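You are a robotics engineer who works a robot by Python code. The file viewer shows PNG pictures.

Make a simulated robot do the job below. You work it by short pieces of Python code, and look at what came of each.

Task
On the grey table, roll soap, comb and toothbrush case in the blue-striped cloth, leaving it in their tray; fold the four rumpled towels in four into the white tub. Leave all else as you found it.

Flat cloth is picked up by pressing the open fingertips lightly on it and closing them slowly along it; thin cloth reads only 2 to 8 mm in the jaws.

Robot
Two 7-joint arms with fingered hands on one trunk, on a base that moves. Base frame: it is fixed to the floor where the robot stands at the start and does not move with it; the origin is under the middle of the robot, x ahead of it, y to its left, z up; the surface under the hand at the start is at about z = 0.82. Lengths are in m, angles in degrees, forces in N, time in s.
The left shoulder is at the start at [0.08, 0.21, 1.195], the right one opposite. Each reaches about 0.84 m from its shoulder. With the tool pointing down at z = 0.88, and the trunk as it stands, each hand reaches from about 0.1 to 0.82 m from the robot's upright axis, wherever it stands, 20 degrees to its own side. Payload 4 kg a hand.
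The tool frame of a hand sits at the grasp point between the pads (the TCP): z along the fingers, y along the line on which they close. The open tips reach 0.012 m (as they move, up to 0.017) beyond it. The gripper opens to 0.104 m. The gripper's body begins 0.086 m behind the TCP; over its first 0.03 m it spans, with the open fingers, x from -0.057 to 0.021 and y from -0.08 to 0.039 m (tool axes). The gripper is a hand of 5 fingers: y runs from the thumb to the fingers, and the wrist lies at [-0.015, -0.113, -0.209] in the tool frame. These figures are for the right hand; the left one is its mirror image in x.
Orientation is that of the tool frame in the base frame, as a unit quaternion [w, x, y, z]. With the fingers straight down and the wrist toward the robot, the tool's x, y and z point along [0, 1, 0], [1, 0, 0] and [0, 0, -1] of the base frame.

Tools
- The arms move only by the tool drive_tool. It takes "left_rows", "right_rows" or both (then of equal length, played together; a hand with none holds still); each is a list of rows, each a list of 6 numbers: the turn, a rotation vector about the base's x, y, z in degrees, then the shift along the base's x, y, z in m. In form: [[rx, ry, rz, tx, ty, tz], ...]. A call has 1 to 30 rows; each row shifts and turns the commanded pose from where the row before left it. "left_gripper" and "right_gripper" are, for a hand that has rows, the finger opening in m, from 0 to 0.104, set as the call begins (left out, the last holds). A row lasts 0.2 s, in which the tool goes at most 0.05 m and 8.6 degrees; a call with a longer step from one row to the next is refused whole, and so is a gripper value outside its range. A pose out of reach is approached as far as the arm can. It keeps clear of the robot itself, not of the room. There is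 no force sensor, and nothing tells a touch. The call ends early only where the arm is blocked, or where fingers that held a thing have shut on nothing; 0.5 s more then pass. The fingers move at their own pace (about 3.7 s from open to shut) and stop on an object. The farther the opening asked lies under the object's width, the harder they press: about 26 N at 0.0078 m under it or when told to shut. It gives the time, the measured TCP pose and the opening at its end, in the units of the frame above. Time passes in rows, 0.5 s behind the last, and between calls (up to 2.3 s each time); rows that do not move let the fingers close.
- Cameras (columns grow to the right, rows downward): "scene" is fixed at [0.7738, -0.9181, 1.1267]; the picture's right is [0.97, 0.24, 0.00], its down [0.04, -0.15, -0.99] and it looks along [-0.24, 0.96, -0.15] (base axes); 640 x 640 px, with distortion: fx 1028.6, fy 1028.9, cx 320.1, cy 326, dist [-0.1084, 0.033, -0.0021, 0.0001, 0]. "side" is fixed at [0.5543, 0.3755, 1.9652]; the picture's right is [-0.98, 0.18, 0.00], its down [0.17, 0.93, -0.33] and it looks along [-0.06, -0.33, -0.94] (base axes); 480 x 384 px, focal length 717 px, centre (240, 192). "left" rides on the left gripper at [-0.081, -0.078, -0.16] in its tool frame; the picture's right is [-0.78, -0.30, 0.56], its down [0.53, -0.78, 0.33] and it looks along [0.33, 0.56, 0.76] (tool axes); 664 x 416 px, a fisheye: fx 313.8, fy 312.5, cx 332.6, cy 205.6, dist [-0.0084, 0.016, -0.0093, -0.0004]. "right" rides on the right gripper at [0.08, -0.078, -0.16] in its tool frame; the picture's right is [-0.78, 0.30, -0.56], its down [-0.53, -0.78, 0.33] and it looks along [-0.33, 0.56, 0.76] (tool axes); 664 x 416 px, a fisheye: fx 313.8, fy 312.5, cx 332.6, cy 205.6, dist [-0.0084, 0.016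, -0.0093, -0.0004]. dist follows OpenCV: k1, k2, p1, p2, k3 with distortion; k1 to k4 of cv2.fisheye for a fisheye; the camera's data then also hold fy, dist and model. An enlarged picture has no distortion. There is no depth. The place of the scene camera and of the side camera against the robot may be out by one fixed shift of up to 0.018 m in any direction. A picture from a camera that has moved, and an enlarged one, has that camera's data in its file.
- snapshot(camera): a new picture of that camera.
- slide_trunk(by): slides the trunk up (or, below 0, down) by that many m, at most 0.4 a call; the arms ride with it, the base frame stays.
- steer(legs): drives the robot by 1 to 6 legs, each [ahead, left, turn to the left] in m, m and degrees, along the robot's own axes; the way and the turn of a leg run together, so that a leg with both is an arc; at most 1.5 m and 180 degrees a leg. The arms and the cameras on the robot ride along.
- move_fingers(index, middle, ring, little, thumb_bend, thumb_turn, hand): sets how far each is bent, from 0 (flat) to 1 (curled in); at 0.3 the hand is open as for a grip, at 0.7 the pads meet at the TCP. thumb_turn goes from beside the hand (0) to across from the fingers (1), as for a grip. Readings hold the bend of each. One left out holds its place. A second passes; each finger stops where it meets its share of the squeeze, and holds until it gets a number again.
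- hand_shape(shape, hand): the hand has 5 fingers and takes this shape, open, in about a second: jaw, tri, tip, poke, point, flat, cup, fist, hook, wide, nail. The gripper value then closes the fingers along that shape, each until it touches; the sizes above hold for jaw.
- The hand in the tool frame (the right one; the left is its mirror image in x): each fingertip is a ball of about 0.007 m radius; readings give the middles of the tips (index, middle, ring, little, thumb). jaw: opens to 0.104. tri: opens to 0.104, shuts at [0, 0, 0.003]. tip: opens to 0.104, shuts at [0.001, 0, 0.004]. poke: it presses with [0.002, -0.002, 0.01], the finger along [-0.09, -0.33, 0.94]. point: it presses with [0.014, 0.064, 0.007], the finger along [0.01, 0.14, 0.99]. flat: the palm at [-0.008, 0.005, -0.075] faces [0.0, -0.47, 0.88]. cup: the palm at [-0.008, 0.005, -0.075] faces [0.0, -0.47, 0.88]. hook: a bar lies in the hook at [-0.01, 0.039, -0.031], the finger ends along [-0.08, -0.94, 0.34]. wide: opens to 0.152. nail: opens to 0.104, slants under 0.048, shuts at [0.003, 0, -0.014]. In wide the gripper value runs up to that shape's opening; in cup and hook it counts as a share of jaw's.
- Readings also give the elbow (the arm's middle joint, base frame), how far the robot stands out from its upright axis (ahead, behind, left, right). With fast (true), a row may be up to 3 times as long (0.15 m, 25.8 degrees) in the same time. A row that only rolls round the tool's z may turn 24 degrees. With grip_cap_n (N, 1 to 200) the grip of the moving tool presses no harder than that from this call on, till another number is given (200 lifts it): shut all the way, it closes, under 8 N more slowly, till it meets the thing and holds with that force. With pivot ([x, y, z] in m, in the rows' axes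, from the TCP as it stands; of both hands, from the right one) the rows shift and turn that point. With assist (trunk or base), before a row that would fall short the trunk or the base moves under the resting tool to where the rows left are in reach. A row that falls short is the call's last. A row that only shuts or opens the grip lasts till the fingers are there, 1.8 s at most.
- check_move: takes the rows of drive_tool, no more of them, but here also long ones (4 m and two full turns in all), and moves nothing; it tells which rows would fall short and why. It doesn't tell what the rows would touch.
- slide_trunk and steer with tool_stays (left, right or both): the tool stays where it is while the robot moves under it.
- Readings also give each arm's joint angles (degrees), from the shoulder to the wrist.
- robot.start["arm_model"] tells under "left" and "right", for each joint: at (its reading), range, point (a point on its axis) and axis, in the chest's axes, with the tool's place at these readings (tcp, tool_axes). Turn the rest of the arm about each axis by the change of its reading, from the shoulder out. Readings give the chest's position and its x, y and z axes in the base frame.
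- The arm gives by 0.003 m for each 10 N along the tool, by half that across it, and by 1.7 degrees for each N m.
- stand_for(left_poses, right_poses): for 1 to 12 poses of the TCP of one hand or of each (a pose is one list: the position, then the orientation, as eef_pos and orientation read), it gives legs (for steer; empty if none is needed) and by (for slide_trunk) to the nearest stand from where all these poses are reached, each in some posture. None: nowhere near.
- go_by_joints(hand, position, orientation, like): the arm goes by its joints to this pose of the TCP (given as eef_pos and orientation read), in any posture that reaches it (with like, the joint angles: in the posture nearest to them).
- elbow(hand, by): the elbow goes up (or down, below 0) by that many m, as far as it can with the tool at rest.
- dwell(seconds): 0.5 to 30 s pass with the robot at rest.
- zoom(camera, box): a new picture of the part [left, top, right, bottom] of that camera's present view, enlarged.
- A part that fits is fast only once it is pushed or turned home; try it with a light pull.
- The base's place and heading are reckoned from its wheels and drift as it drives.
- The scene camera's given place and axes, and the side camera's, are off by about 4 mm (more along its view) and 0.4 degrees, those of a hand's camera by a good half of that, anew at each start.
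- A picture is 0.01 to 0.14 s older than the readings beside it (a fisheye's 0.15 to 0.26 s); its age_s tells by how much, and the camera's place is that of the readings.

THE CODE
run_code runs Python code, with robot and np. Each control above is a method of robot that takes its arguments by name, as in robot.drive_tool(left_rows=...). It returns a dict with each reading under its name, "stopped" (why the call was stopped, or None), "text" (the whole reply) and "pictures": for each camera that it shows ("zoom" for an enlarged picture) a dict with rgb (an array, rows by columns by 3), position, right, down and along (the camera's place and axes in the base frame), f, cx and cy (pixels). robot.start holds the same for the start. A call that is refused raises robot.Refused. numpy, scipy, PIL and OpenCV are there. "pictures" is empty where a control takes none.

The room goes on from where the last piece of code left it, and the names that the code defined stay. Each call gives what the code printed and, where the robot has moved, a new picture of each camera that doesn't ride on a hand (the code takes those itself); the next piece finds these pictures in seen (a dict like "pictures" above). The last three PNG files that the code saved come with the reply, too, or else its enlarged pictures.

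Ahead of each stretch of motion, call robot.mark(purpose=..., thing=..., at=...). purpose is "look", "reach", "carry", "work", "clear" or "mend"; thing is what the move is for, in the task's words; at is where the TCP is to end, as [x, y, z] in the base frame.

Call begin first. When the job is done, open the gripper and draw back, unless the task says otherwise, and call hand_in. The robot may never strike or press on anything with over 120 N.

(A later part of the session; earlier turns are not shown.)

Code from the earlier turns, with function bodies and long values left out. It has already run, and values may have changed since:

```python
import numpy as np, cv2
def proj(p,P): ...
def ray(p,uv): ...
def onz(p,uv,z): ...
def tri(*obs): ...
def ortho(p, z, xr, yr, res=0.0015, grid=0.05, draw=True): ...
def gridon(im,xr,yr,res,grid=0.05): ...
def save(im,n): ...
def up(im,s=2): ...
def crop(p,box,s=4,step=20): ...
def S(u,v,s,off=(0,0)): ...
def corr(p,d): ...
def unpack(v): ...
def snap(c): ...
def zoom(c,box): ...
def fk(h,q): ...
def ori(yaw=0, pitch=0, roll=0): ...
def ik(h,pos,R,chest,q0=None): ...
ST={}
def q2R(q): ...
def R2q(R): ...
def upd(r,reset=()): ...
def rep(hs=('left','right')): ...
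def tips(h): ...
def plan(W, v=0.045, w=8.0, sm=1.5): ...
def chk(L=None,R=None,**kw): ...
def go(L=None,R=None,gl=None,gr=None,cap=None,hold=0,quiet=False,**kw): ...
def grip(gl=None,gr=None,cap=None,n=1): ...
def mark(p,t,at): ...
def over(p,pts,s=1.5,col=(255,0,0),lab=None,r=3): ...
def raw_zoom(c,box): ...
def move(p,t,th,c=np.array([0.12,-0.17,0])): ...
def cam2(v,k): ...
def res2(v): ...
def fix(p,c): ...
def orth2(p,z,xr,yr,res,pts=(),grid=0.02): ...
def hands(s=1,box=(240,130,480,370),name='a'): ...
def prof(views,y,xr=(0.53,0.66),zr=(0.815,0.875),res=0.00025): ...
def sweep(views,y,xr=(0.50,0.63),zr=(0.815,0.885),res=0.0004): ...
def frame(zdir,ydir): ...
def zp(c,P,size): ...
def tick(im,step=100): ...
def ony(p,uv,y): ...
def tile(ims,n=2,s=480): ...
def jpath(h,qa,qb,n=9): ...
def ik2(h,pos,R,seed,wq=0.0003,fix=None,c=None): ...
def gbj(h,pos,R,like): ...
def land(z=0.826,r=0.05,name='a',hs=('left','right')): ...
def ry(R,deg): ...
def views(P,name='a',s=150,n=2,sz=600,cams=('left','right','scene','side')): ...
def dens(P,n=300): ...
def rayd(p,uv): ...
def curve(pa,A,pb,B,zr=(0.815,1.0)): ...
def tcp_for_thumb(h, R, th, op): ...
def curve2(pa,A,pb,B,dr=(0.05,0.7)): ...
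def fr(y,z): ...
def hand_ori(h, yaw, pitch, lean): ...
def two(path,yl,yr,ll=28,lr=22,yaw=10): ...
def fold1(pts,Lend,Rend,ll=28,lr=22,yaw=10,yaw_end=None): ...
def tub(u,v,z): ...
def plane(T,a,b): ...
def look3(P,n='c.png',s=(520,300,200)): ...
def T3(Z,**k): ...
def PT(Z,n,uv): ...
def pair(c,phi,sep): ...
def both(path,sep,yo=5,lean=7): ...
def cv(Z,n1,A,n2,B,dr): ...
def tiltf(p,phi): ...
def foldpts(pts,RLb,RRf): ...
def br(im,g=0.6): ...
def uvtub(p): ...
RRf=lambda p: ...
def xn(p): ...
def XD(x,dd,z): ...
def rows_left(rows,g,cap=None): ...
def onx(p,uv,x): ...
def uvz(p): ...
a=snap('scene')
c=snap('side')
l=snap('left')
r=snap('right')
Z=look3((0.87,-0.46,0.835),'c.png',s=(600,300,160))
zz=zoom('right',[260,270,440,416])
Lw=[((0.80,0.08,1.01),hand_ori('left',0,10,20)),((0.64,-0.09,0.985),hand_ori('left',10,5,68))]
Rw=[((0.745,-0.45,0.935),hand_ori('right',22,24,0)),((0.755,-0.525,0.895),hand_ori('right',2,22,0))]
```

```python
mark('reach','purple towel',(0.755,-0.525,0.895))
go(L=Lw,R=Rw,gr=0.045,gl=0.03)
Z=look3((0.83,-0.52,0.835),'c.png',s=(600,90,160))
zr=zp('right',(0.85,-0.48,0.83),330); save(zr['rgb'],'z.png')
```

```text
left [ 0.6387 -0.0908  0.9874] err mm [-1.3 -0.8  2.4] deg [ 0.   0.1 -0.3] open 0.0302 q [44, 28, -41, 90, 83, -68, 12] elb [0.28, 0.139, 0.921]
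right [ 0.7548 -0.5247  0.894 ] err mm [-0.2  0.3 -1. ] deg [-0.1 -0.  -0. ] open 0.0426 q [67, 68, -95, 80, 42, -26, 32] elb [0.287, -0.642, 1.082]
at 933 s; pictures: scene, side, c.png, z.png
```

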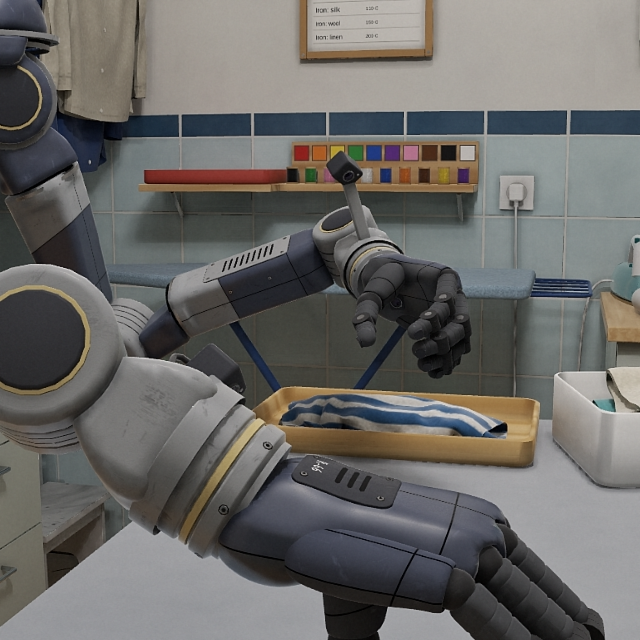

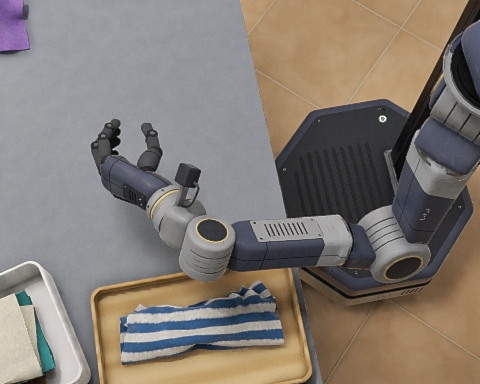

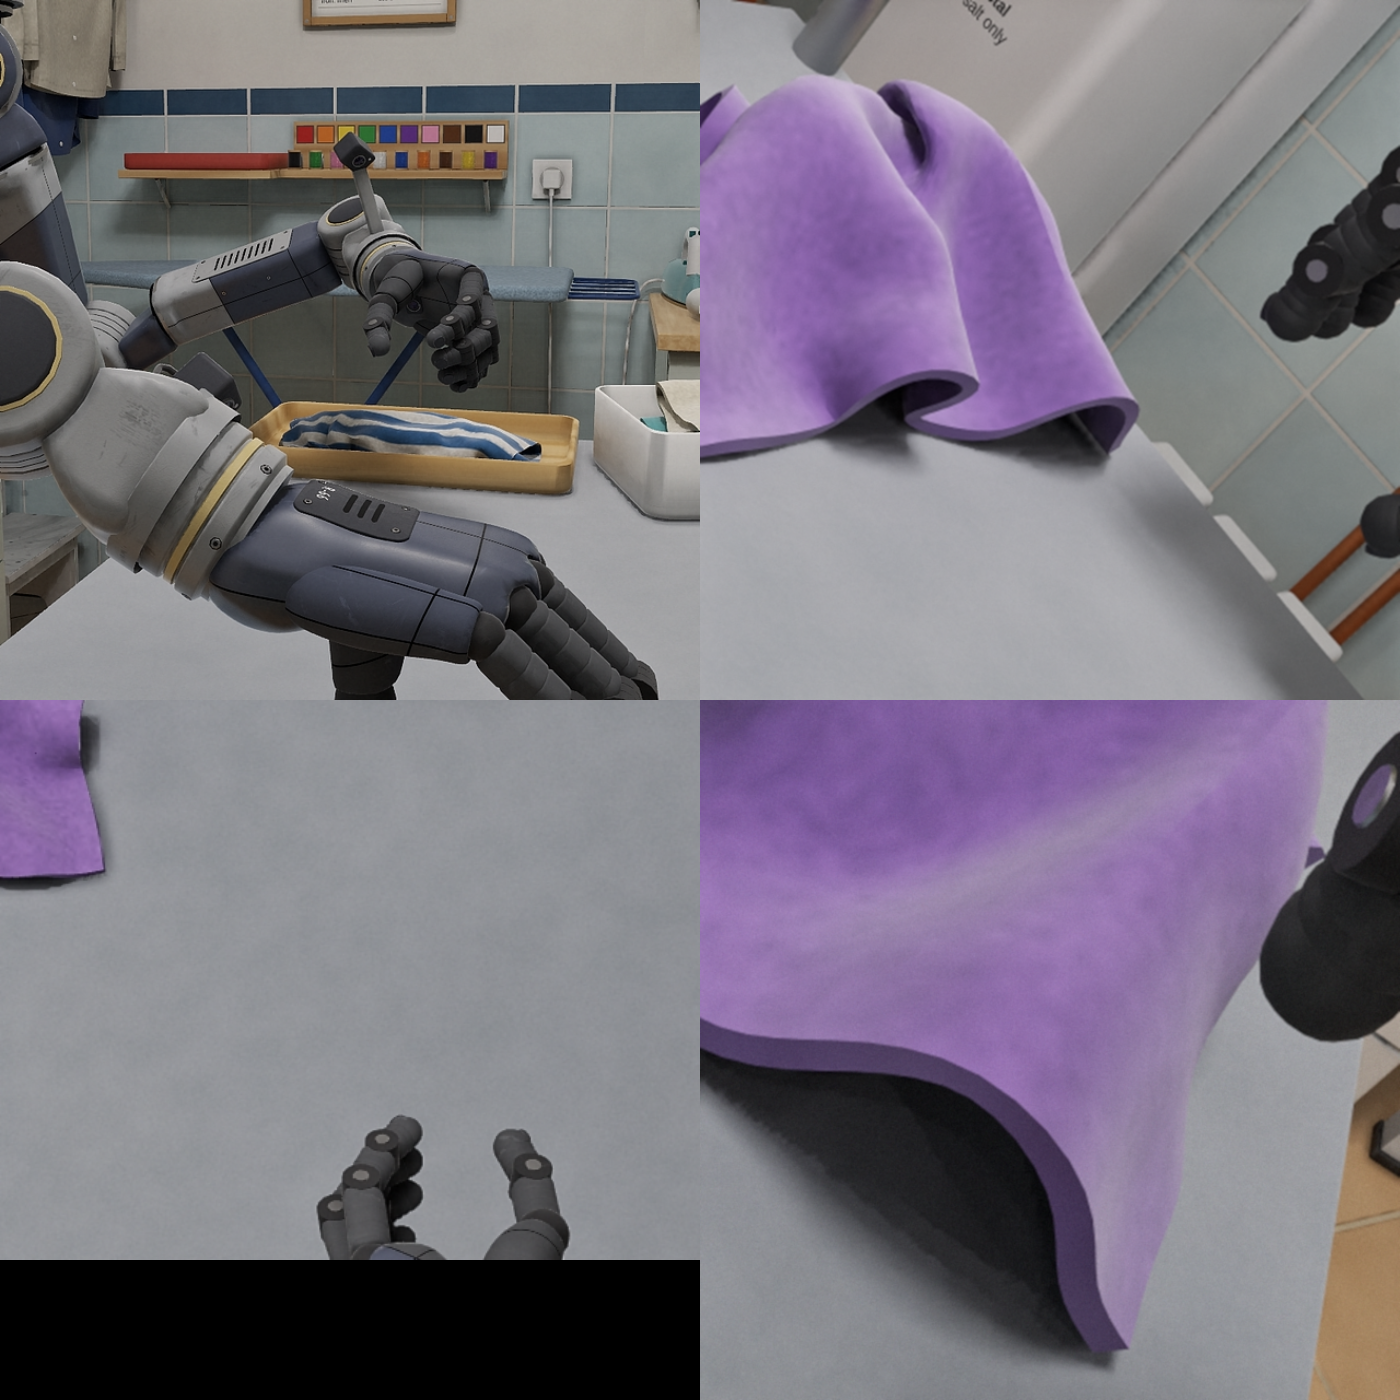

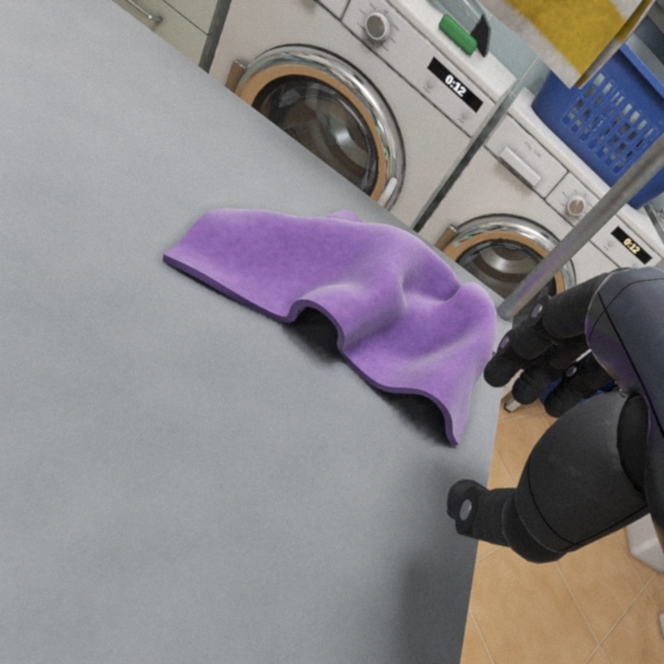

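```python
C=T3(Z,b=(1112,450),d=(1110,1349))
# curve of the near edge by epipolar matching
eb=np.array([(910,418),(925,428),(950,436),(985,437),(1020,427),(1055,412),(1090,400),(1120,401),(1134,412),(1125,432),(1112,450)],float)
ed=np.array([(700,1035),(760,1050),(830,1055),(900,1060),(950,1072),(1000,1105),(1040,1150),(1065,1200),(1075,1260),(1085,1305),(1110,1349)],float)
def densify(e,k=20): 
    t=np.linspace(0,len(e)-1,k*(len(e)-1)+1); return np.c_[np.interp(t,range(len(e)),e[:,0]),np.interp(t,range(len(e)),e[:,1])]
EB=densify(eb,10)
for q in ed:
    res=[tri(PT(Z,'d',q),PT(Z,'b',p)) for p in EB]; e=np.array([np.max(r[1]) for r in res])
    idx=[i for i in range(len(e)) if e[i]<0.002 and e[i]<=e[max(i-1,0)] and e[i]<=e[min(i+1,len(e)-1)]]
    print(q,[(EB[i].round().tolist(),res[i][0].round(3).tolist()) for i in idx])
print('table edge',onz(*PT(Z,'d',(1340,1200)),0.82),onz(*PT(Z,'d',(1315,1390)),0.82))
```

```text
[ 0.8026 -0.5406  0.8233] [0.0002 0.0002]
[ 700. 1035.] [([925.0, 428.0], [0.826, -0.485, 0.81]), ([942.0, 434.0], [0.82, -0.484, 0.814]), ([950.0, 436.0], [0.818, -0.484, 0.816]), ([954.0, 436.0], [0.817, -0.483, 0.817]), ([957.0, 436.0], [0.816, -0.483, 0.818]), ([960.0, 436.0], [0.815, -0.483, 0.819]), ([968.0, 436.0], [0.814, -0.483, 0.82]), ([971.0, 437.0], [0.813, -0.483, 0.821]), ([974.0, 437.0], [0.812, -0.483, 0.822]), ([978.0, 437.0], [0.811, -0.482, 0.823]), ([985.0, 437.0], [0.809, -0.482, 0.825]), ([1116.0, 445.0], [0.777, -0.477, 0.857]), ([1115.0, 446.0], [0.778, -0.477, 0.857])]
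[ 760. 1050.] [([916.0, 422.0], [0.833, -0.493, 0.804]), ([918.0, 423.0], [0.833, -0.493, 0.804]), ([938.0, 432.0], [0.826, -0.492, 0.809]), ([954.0, 436.0], [0.821, -0.491, 0.814]), ([957.0, 436.0], [0.821, -0.491, 0.815]), ([960.0, 436.0], [0.82, -0.49, 0.816]), ([968.0, 436.0], [0.818, -0.49, 0.817]), ([971.0, 437.0], [0.817, -0.49, 0.818]), ([974.0, 437.0], [0.816, -0.49, 0.819]), ([982.0, 437.0], [0.814, -0.489, 0.821]), ([1010.0, 430.0], [0.808, -0.488, 0.829]), ([1013.0, 429.0], [0.807, -0.488, 0.83]), ([1121.0, 437.0], [0.78, -0.482, 0.857])]
[ 830. 1055.] [([910.0, 418.0], [0.841, -0.502, 0.8]), ([1041.0, 418.0], [0.806, -0.493, 0.836]), ([1128.0, 426.0], [0.783, -0.488, 0.858])]
[ 900. 1060.] [([1069.0, 407.0], [0.804, -0.499, 0.842]), ([1072.0, 406.0], [0.803, -0.499, 0.843]), ([1093.0, 400.0], [0.799, -0.498, 0.849]), ([1096.0, 400.0], [0.798, -0.497, 0.85]), ([1099.0, 400.0], [0.797, -0.497, 0.851]), ([1105.0, 400.0], [0.796, -0.497, 0.852]), ([1108.0, 401.0], [0.795, -0.497, 0.853]), ([1111.0, 401.0], [0.794, -0.496, 0.854]), ([1117.0, 401.0], [0.793, -0.496, 0.855]), ([1134.0, 412.0], [0.787, -0.495, 0.858]), ([1133.0, 414.0], [0.787, -0.495, 0.858])]
[ 950. 1072.] [([1086.0, 401.0], [0.803, -0.504, 0.845]), ([1090.0, 400.0], [0.803, -0.504, 0.846]), ([1093.0, 400.0], [0.802, -0.503, 0.847]), ([1099.0, 400.0], [0.8, -0.503, 0.849]), ([1102.0, 400.0], [0.799, -0.503, 0.849]), ([1108.0, 401.0], [0.798, -0.502, 0.851]), ([1111.0, 401.0], [0.797, -0.502, 0.852]), ([1117.0, 401.0], [0.796, -0.501, 0.853]), ([1124.0, 404.0], [0.793, -0.501, 0.855])]
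[1000. 1105.] [([1090.0, 400.0], [0.806, -0.511, 0.843]), ([1096.0, 400.0], [0.804, -0.511, 0.844]), ([1099.0, 400.0], [0.804, -0.51, 0.845]), ([1102.0, 400.0], [0.803, -0.51, 0.846]), ([1105.0, 400.0], [0.802, -0.51, 0.847]), ([1111.0, 401.0], [0.8, -0.509, 0.848]), ([1114.0, 401.0], [0.8, -0.509, 0.849]), ([1123.0, 403.0], [0.797, -0.508, 0.851])]
[1040. 1150.] [([1083.0, 402.0], [0.811, -0.52, 0.836]), ([1093.0, 400.0], [0.808, -0.519, 0.839]), ([1099.0, 400.0], [0.807, -0.518, 0.841]), ([1102.0, 400.0], [0.806, -0.518, 0.842]), ([1108.0, 401.0], [0.804, -0.517, 0.843]), ([1111.0, 401.0], [0.803, -0.517, 0.844]), ([1117.0, 401.0], [0.802, -0.516, 0.846]), ([1128.0, 408.0], [0.798, -0.515, 0.848])]
[1065. 1200.] [([1058.0, 411.0], [0.819, -0.53, 0.823]), ([1062.0, 410.0], [0.818, -0.529, 0.825]), ([1093.0, 400.0], [0.81, -0.526, 0.835]), ([1131.0, 418.0], [0.797, -0.521, 0.844])]
[1075. 1260.] [([910.0, 418.0], [0.868, -0.558, 0.766]), ([1027.0, 424.0], [0.828, -0.541, 0.807]), ([1125.0, 432.0], [0.798, -0.527, 0.837])]
[1085. 1305.] [([932.0, 430.0], [0.86, -0.561, 0.768]), ([954.0, 436.0], [0.852, -0.558, 0.775]), ([960.0, 436.0], [0.85, -0.556, 0.778]), ([964.0, 436.0], [0.849, -0.556, 0.779]), ([968.0, 436.0], [0.847, -0.555, 0.78]), ([974.0, 437.0], [0.845, -0.554, 0.783]), ([978.0, 437.0], [0.844, -0.554, 0.784]), ([982.0, 437.0], [0.843, -0.553, 0.785]), ([992.0, 435.0], [0.839, -0.551, 0.789]), ([996.0, 434.0], [0.838, -0.551, 0.791]), ([1117.0, 443.0], [0.8, -0.533, 0.83])]
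[1110. 1349.] [([950.0, 436.0], [0.857, -0.568, 0.767]), ([954.0, 436.0], [0.856, -0.567, 0.769]), ([957.0, 436.0], [0.854, -0.566, 0.77]), ([964.0, 436.0], [0.852, -0.565, 0.773]), ([968.0, 436.0], [0.851, -0.564, 0.774]), ([971.0, 437.0], [0.849, -0.564, 0.776]), ([974.0, 437.0], [0.848, -0.563, 0.777]), ([978.0, 437.0], [0.847, -0.563, 0.778]), ([985.0, 437.0], [0.844, -0.561, 0.781]), ([1112.0, 450.0], [0.803, -0.541, 0.823])]
table edge [ 0.85090374 -0.57051917  0.82      ] [ 0.8174697  -0.57119245  0.82      ]
at 933 s; pictures: none, as the robot has not moved
```

```python
ft=np.array(ST['right_fingertips']); print(ft)
Rg=hand_ori('right',-6,30,0)
th=np.array([0.797,-0.519,0.8295]); Pg=th-Rg.apply(ft[4]); print(Pg, (Pg+Rg.apply(ft)).round(4))
Rw=[(Pg+[-0.022,0.002,0.004],Rg),(Pg,Rg)]
chk(R=Rw)
mark('reach','purple towel',Pg)
go(R=Rw,v=[0.035,0.015])
print(tips('right').round(4))
Z=look3((0.81,-0.52,0.84),'c.png',s=(600,70,160))
zr=zp('right',(0.815,-0.52,0.84),130); zl=zp('left',(0.815,-0.52,0.84),70); save(tile([zl['rgb'],zr['rgb']],2,700),'c.png')
```

```text
[[ 0.0056  0.0288  0.0047]
 [-0.0112  0.0302  0.0039]
 [-0.0281  0.0298  0.0005]
 [-0.0421  0.032  -0.0117]
 [-0.0001 -0.0301  0.0034]]
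[ 0.82124433 -0.52144763  0.84749449] [[ 0.849  -0.5187  0.8578]
 [ 0.848  -0.5355  0.8592]
 [ 0.8442 -0.5521  0.862 ]
 [ 0.8386 -0.5656  0.8736]
 [ 0.797  -0.519   0.8295]]
4 rows: every row is in reach
right fingertips at the last pose, as now bent (base frame): [[0.849, -0.518, 0.858], [0.847, -0.535, 0.858], [0.844, -0.552, 0.862], [0.838, -0.565, 0.874], [0.797, -0.519, 0.83]]
right [ 0.8214 -0.5211  0.8474] err mm [ 0.2  0.3 -0.1] deg [-0.   0.   0.1] open 0.0426 q [53, 50, -76, 63, 10, -20, 42] elb [0.321, -0.57, 0.998]
[[ 0.8491 -0.5183  0.8577]
 [ 0.8482 -0.5351  0.8591]
 [ 0.8445 -0.5517  0.8619]
 [ 0.838  -0.5664  0.8734]
 [ 0.7971 -0.5187  0.8294]]
at 934 s; pictures: scene, side, c.png
```

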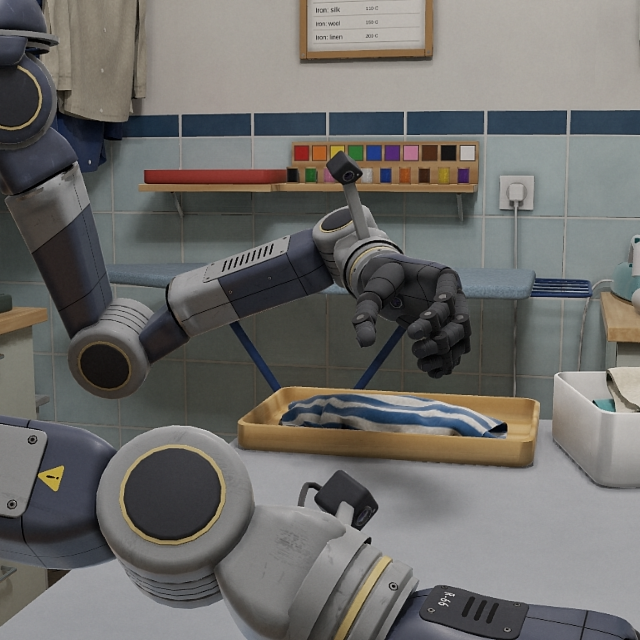

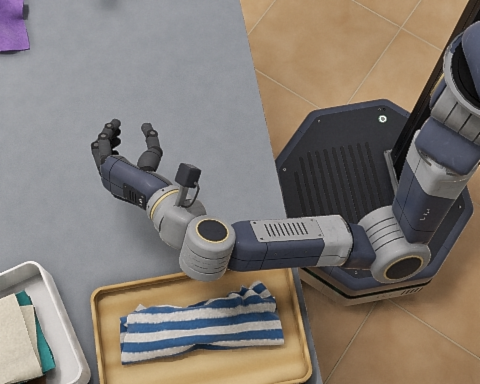

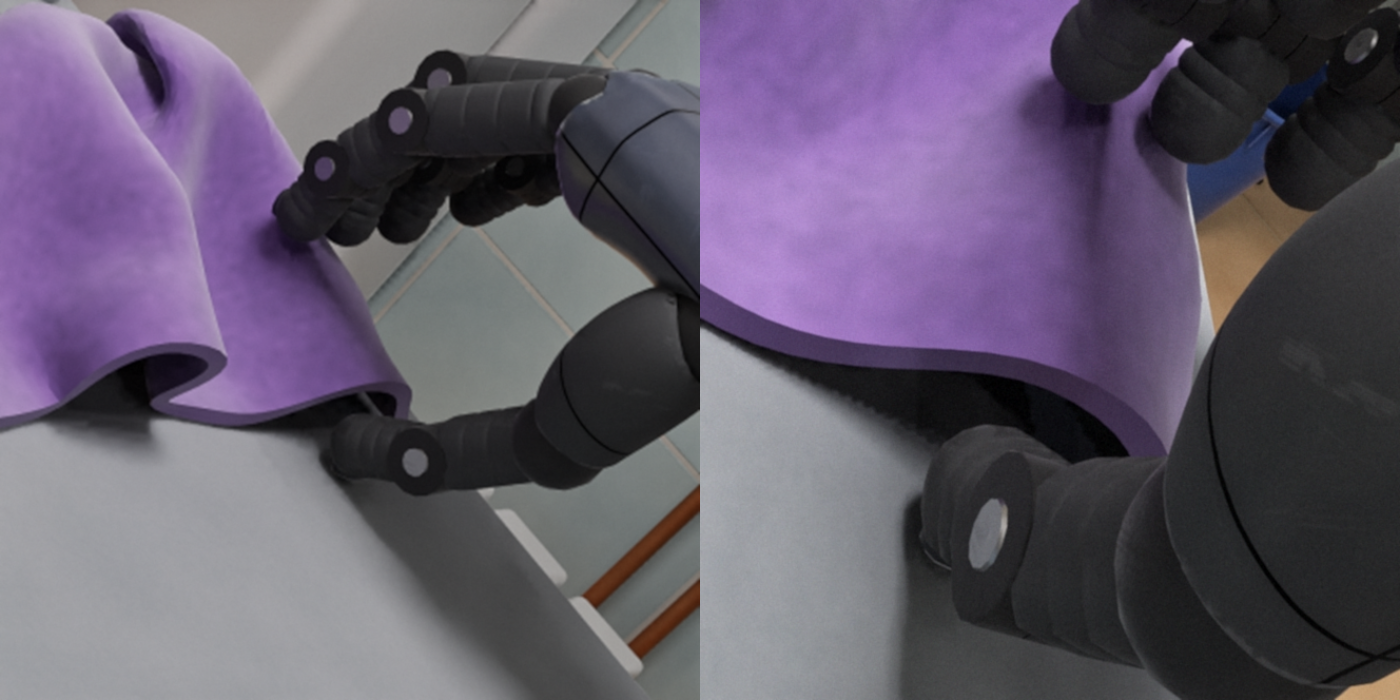

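```python
Z=(None,zl,None,zr)
def P2_(pic,uv,off=0): s=pic['rgb'].shape[1]/700; return pic,((uv[0]-off)*s,uv[1]*s)
eb=densify(np.array([(160,402),(185,415),(220,420),(260,415),(300,403),(340,391),(380,385),(403,390),(403,415)],float),6)
for q in [(750,320),(820,348),(900,356),(980,362),(1040,375),(1100,402),(1140,440)]:
    res=[tri(P2_(zr,q,700),P2_(zl,p)) for p in eb]; e=np.array([np.max(r[1]) for r in res]); o=np.argsort(e)[:4]
    print(q,[(eb[i].round().tolist(),res[i][0].round(3).tolist(),round(e[i]*1000,1)) for i in o])
```

```text
(750, 320) [([172.0, 408.0], [0.829, -0.495, 0.807], np.float64(0.0)), ([240.0, 418.0], [0.81, -0.486, 0.826], np.float64(0.1)), ([247.0, 417.0], [0.808, -0.485, 0.828], np.float64(0.1)), ([177.0, 411.0], [0.828, -0.494, 0.808], np.float64(0.2))]
(820, 348) [([160.0, 402.0], [0.841, -0.512, 0.796], np.float64(0.1)), ([260.0, 415.0], [0.81, -0.496, 0.825], np.float64(0.1)), ([267.0, 413.0], [0.809, -0.495, 0.827], np.float64(0.2)), ([164.0, 404.0], [0.84, -0.511, 0.797], np.float64(0.3))]
(900, 356) [([300.0, 403.0], [0.808, -0.502, 0.832], np.float64(0.1)), ([293.0, 405.0], [0.809, -0.503, 0.83], np.float64(0.3)), ([307.0, 401.0], [0.806, -0.501, 0.834], np.float64(0.5)), ([403.0, 415.0], [0.779, -0.485, 0.859], np.float64(0.5))]
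(980, 362) [([333.0, 393.0], [0.806, -0.51, 0.837], np.float64(0.1)), ([403.0, 407.0], [0.785, -0.496, 0.856], np.float64(0.2)), ([403.0, 402.0], [0.786, -0.496, 0.856], np.float64(0.3)), ([340.0, 391.0], [0.805, -0.509, 0.839], np.float64(0.3))]
(1040, 375) [([360.0, 388.0], [0.805, -0.516, 0.841], np.float64(0.1)), ([367.0, 387.0], [0.803, -0.514, 0.843], np.float64(0.2)), ([403.0, 394.0], [0.791, -0.506, 0.853], np.float64(0.2)), ([403.0, 398.0], [0.791, -0.506, 0.853], np.float64(0.3))]
(1100, 402) [([380.0, 385.0], [0.805, -0.525, 0.841], np.float64(0.1)), ([395.0, 388.0], [0.8, -0.521, 0.846], np.float64(0.1)), ([403.0, 390.0], [0.797, -0.519, 0.848], np.float64(0.1)), ([399.0, 389.0], [0.798, -0.52, 0.847], np.float64(0.1))]
(1140, 440) [([367.0, 387.0], [0.814, -0.541, 0.83], np.float64(0.0)), ([403.0, 394.0], [0.801, -0.53, 0.842], np.float64(0.1)), ([360.0, 388.0], [0.816, -0.543, 0.828], np.float64(0.2)), ([373.0, 386.0], [0.812, -0.539, 0.832], np.float64(0.3))]
at 934 s; pictures: none, as the robot has not moved
```

```python
mark('reach','purple towel',(0.820,-0.523,0.840))
go(R=[((0.8235,-0.522,0.8435),Rg),((0.820,-0.523,0.840),Rg)],v=0.0018,gr=0,cap=15,hold=2)
t=tips('right'); print(t.round(4), np.linalg.norm(t[0]-t[4]), np.linalg.norm(t[1]-t[4]))
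zr=zp('right',(0.815,-0.52,0.84),130); zl=zp('left',(0.815,-0.52,0.84),70); save(tile([zl['rgb'],zr['rgb']],2,700),'c.png')
```

```text
right [ 0.8202 -0.5226  0.8394] err mm [ 0.2  0.4 -0.6] deg [-0.  -0.1  0.1] open 0.0 q [53, 49, -76, 62, 9, -19, 42] elb [0.319, -0.567, 0.995]
[[ 0.8248 -0.5181  0.8375]
 [ 0.8235 -0.5333  0.836 ]
 [ 0.8163 -0.5509  0.8385]
 [ 0.8109 -0.5652  0.8511]
 [ 0.8136 -0.5228  0.8303]] 0.01408154821033546 0.015488705562441309
at 938 s; pictures: scene, side, c.png
```

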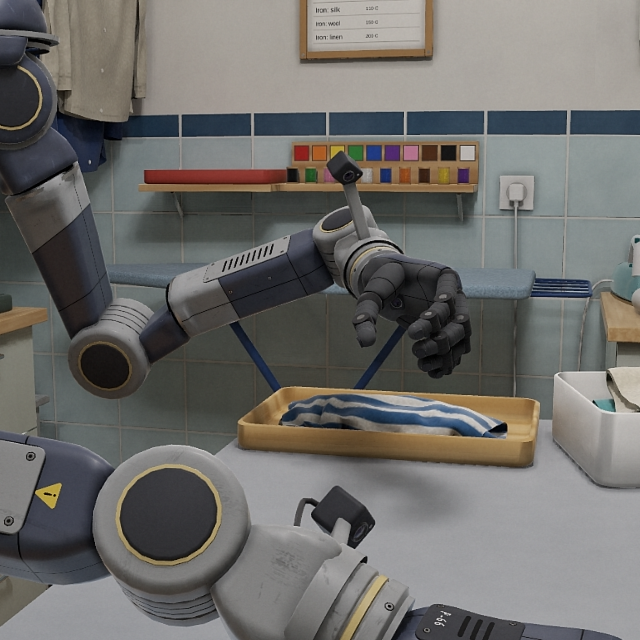

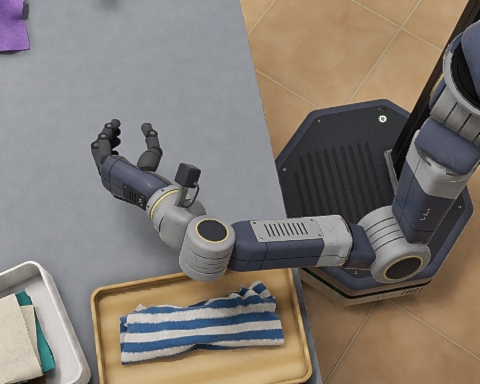

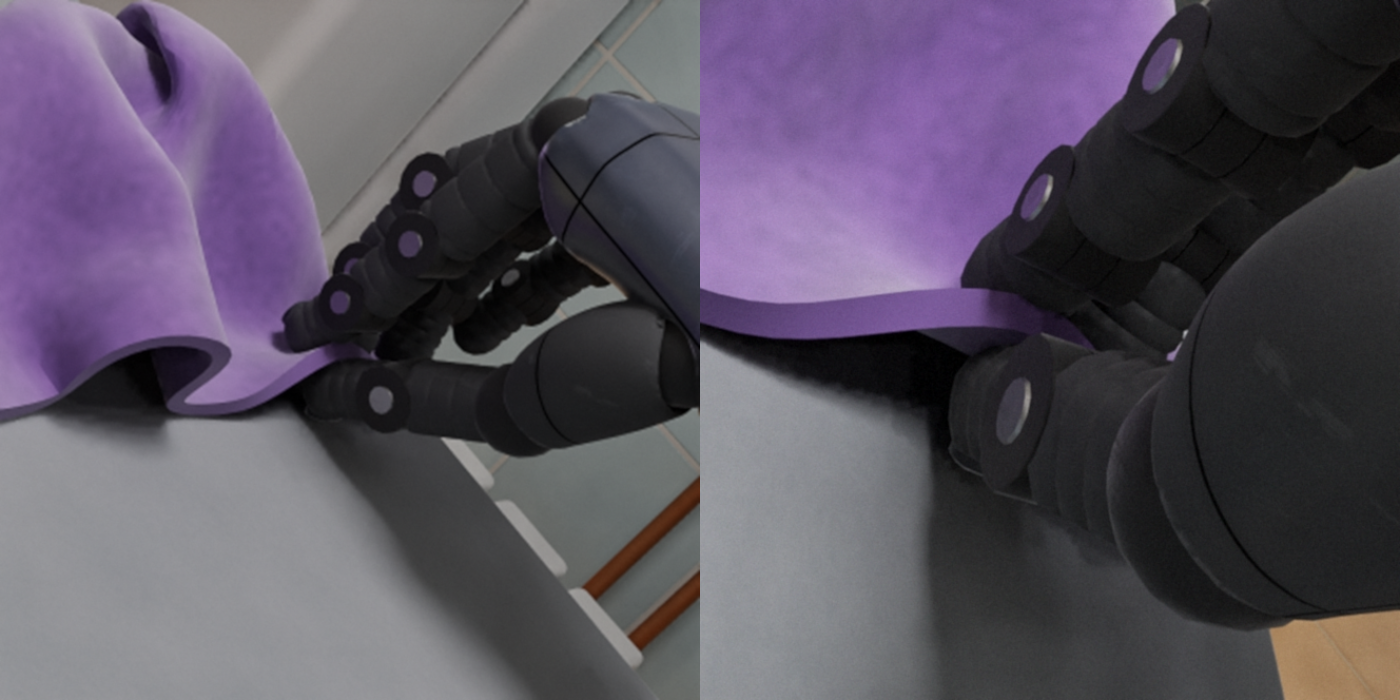

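```python
Rw=[((0.812,-0.512,0.875),hand_ori('right',-5,26,2)),((0.79,-0.475,0.95),hand_ori('right',-2,16,8))]
mark('carry','purple towel',(0.63,-0.29,1.175))
go(R=Rw,v=[0.02,0.035])
P=np.array(ST['right_eef_pos'])
zr=zp('right',P,150); zl=zp('left',P+[0.02,0,-0.04],200); zs=zp('scene',P,300); save(tile([zl['rgb'],zr['rgb'],zs['rgb']],2,700),'c.png')
t=tips('right'); print(np.linalg.norm(t[0]-t[4]), np.linalg.norm(t[1]-t[4]))
```

```text
right [ 0.7899 -0.4745  0.9492] err mm [-0.1  0.5 -0.8] deg [ 0.1 -0.1 -0. ] open 0.0 q [56, 74, -86, 76, 56, -38, 31] elb [0.342, -0.628, 1.111]
0.014081548210335419 0.01585244460643219
at 940 s; pictures: scene, side, c.png
```

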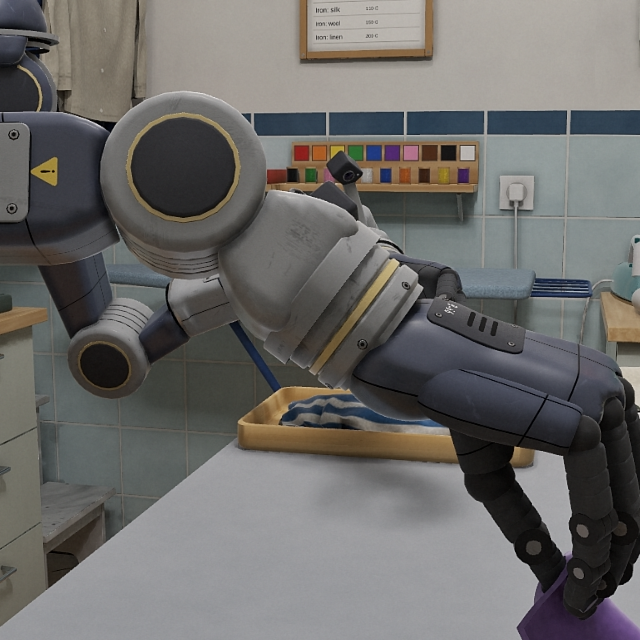

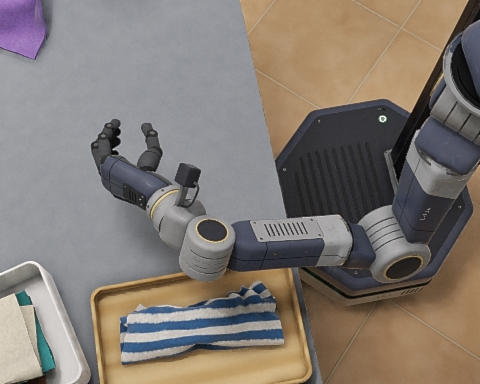

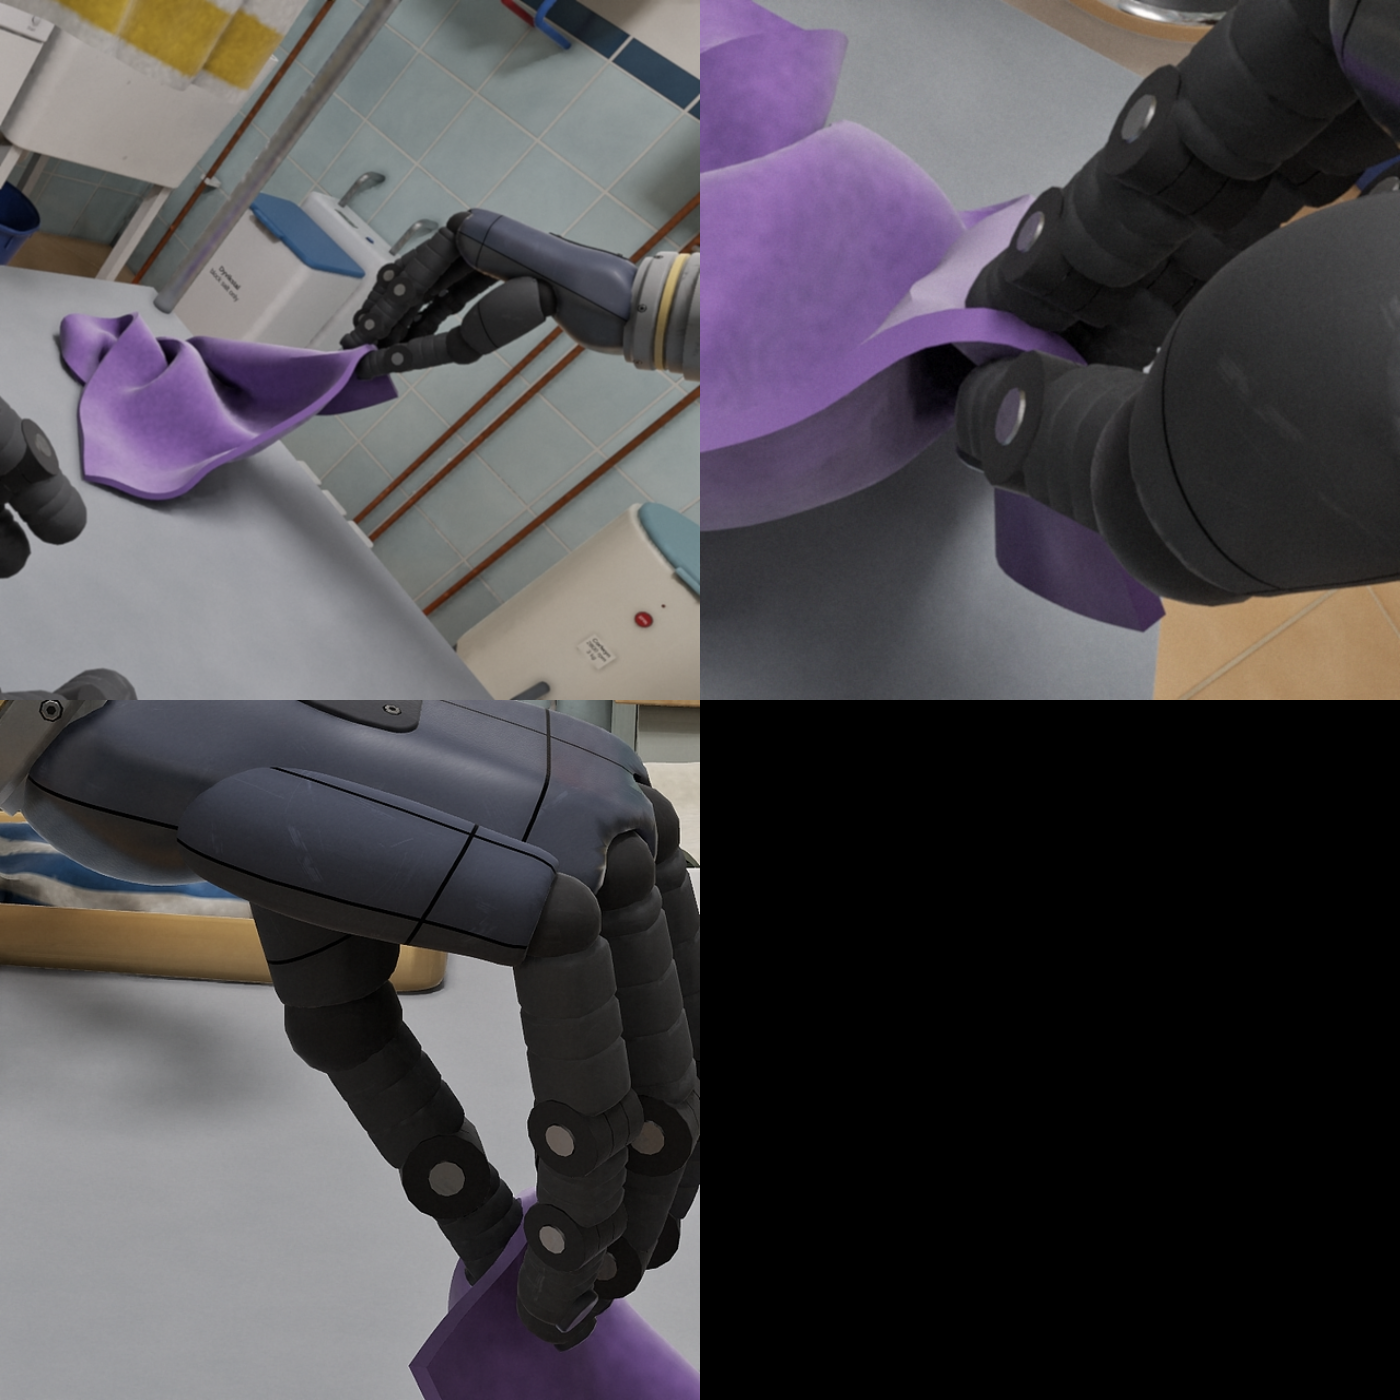

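```python
Rw=[((0.74,-0.40,1.07),hand_ori('right',0,10,20)),((0.68,-0.33,1.15),hand_ori('right',0,4,31)),((0.63,-0.28,1.175),hand_ori('right',0,2,35))]
chk(R=Rw,v=0.035)
go(R=Rw,v=[0.035,0.035,0.025])
P=np.array(ST['right_eef_pos'])+[0,0,-0.17]
Z=look3(P,'c.png',s=(640,380,250))
```

```text
12 rows: every row is in reach
right fingertips at the last pose, as now bent (base frame): [[0.633, -0.273, 1.174], [0.632, -0.286, 1.165], [0.63, -0.303, 1.158], [0.633, -0.322, 1.16], [0.619, -0.278, 1.17]]
right [ 0.6302 -0.2794  1.1745] err mm [ 0.2  0.6 -0.5] deg [-0.4 -0.1  0. ] open 0.0 q [56, 96, -64, 103, 90, -65, 62] elb [0.349, -0.637, 1.216]
at 944 s; pictures: scene, side, c.png
```

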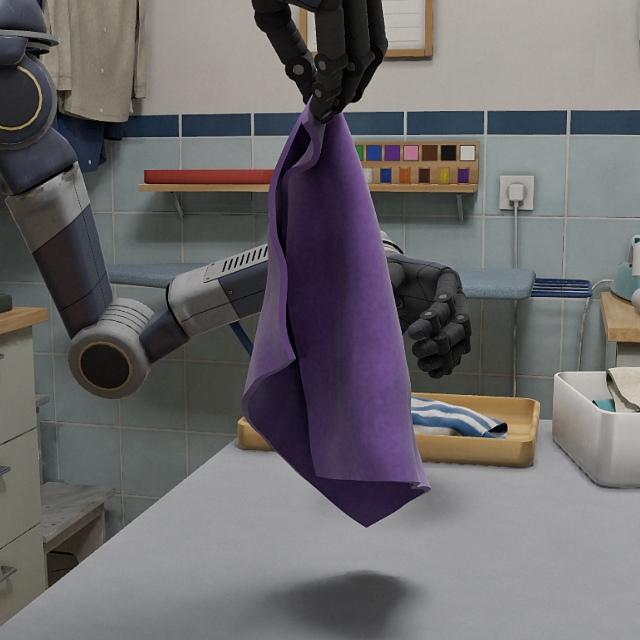

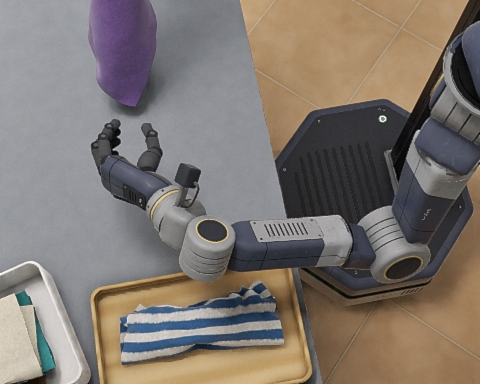

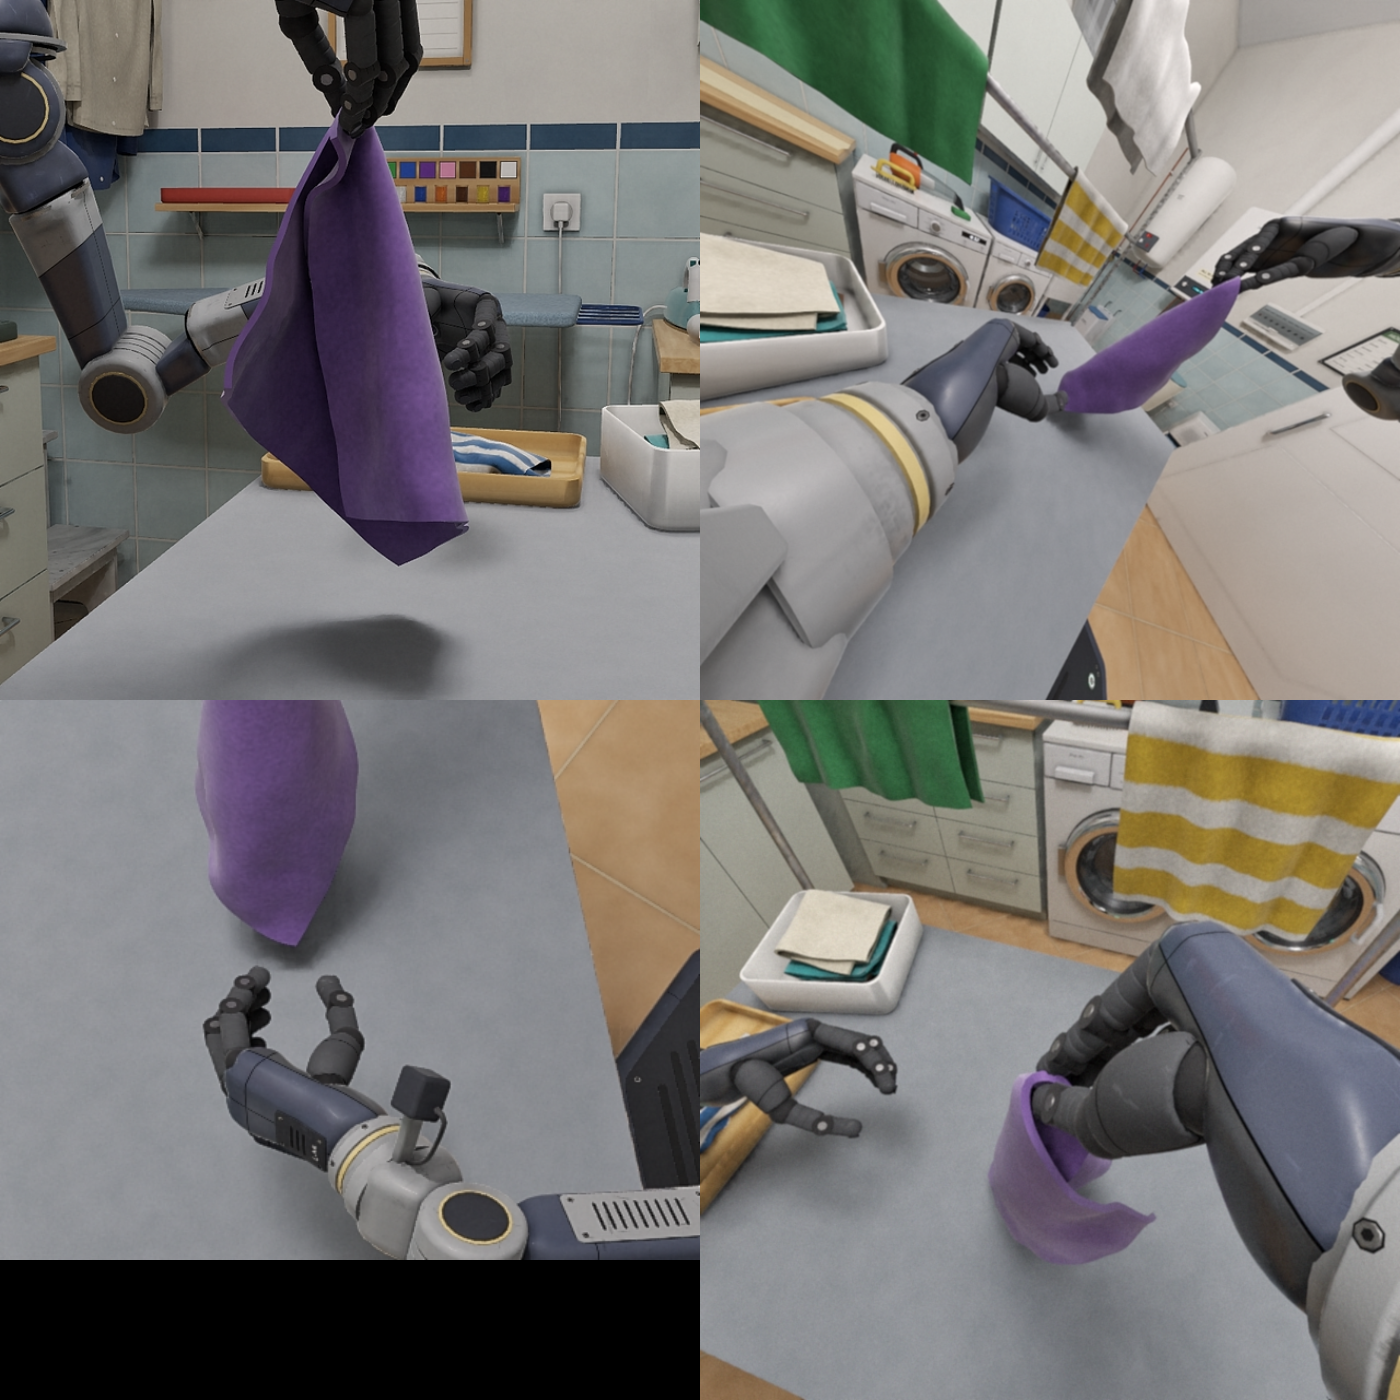

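```python
P=np.array([0.61,-0.28,1.0])
Z=look3(P,'c.png',s=(480,170,160))
```

```text
at 946 s; pictures: c.png
```

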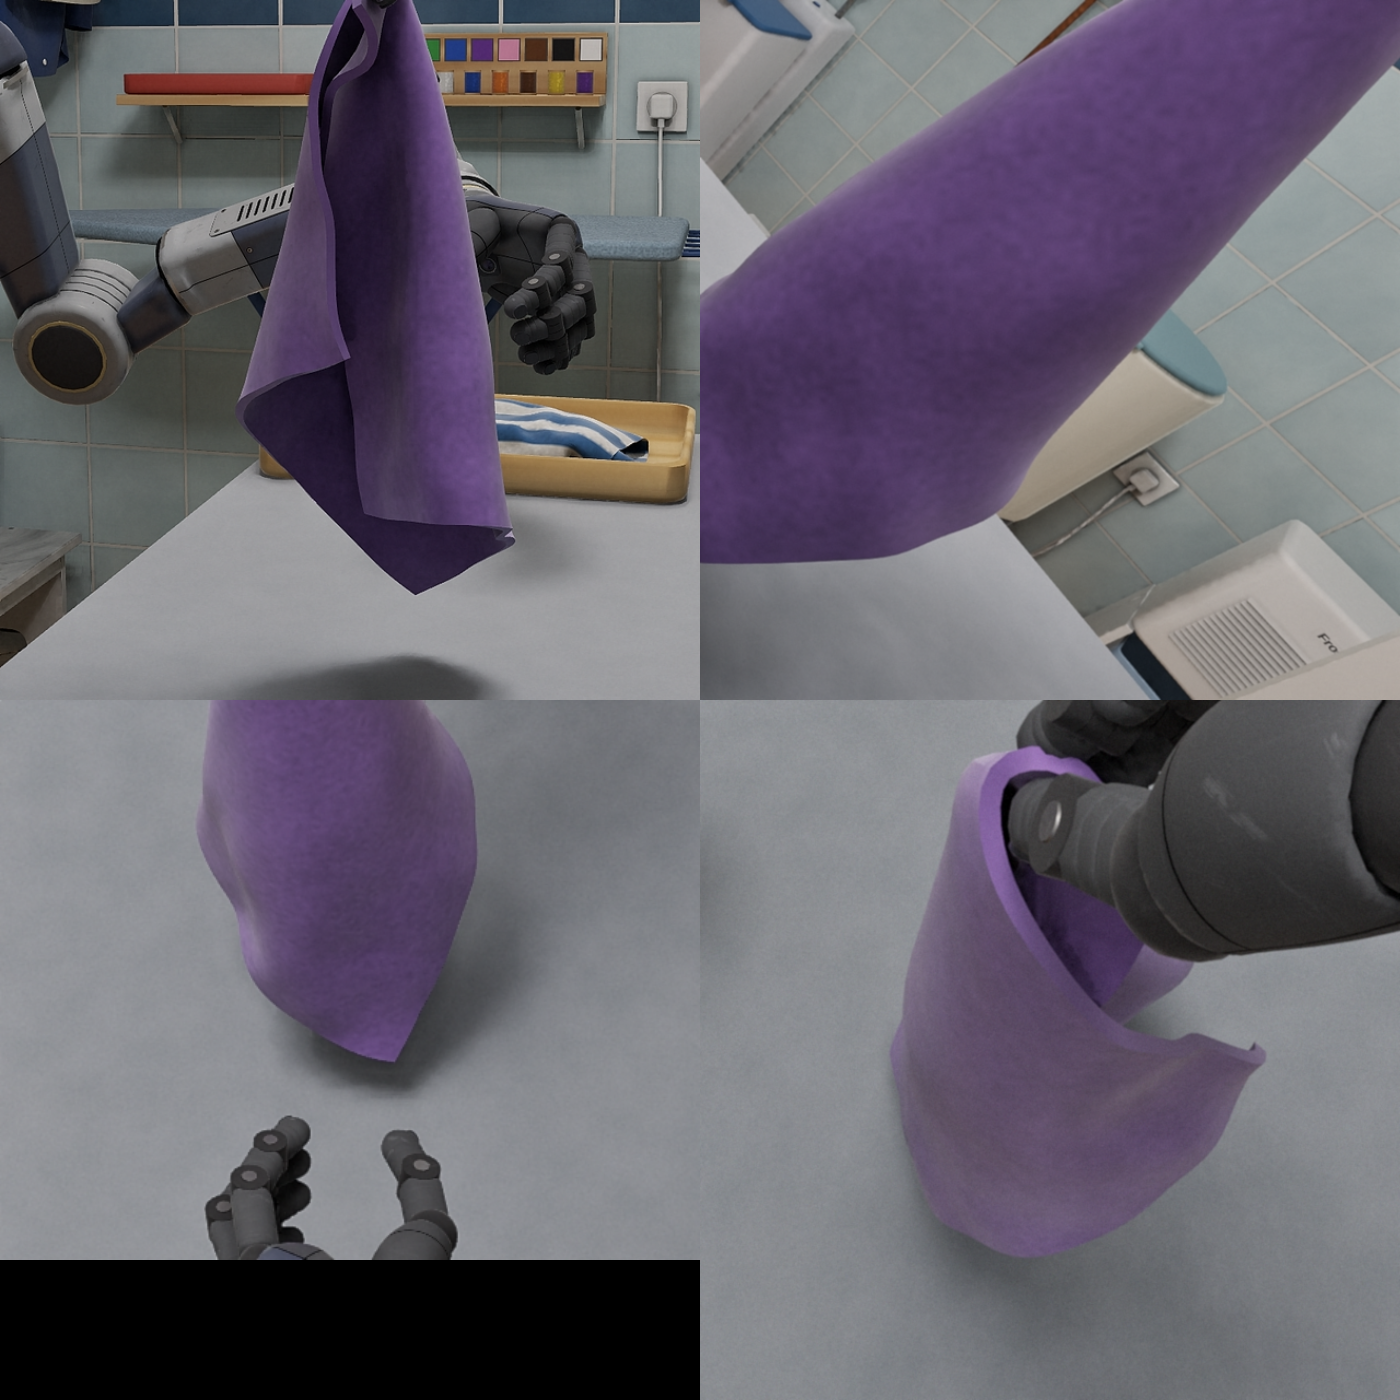

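```python
C2=T3(Z,a=(347,357),d=(1258,1048)); B=T3(Z,a=(415,594),c=(396,1060))
T3(Z,a=(240,408),d=(1030,1255))
for h in ('left','right'):
    print(h,[ (j['range']) for j in robot.start['arm_model'][h]['joints']] if 'joints' in robot.start['arm_model'][h] else robot.start['arm_model'][h].keys())
print({k:ST[k] for k in ST if 'chest' in k or 'trunk' in k})
```

```text
[ 0.6273 -0.3391  1.0089] [0.0033 0.0033]
[ 0.6214 -0.1985  0.8545] [0.0016 0.0016]
[ 0.5593 -0.2864  0.9707] [0.0008 0.0008]
left dict_keys(['at', 'range', 'point', 'axis', 'slides', 'tcp', 'tool_axes'])
right dict_keys(['at', 'range', 'point', 'axis', 'slides', 'tcp', 'tool_axes'])
{'trunk travel left (down, up)': [-0.569, 0.271], 'chest position': [0.1215, -0.1675, 1.1942], 'chest axes': [[1.0, -0.0004, -0.0026], [0.0004, 1.0, 0.0003], [0.0026, -0.0003, 1.0]]}
at 946 s; pictures: none, as the robot has not moved
```

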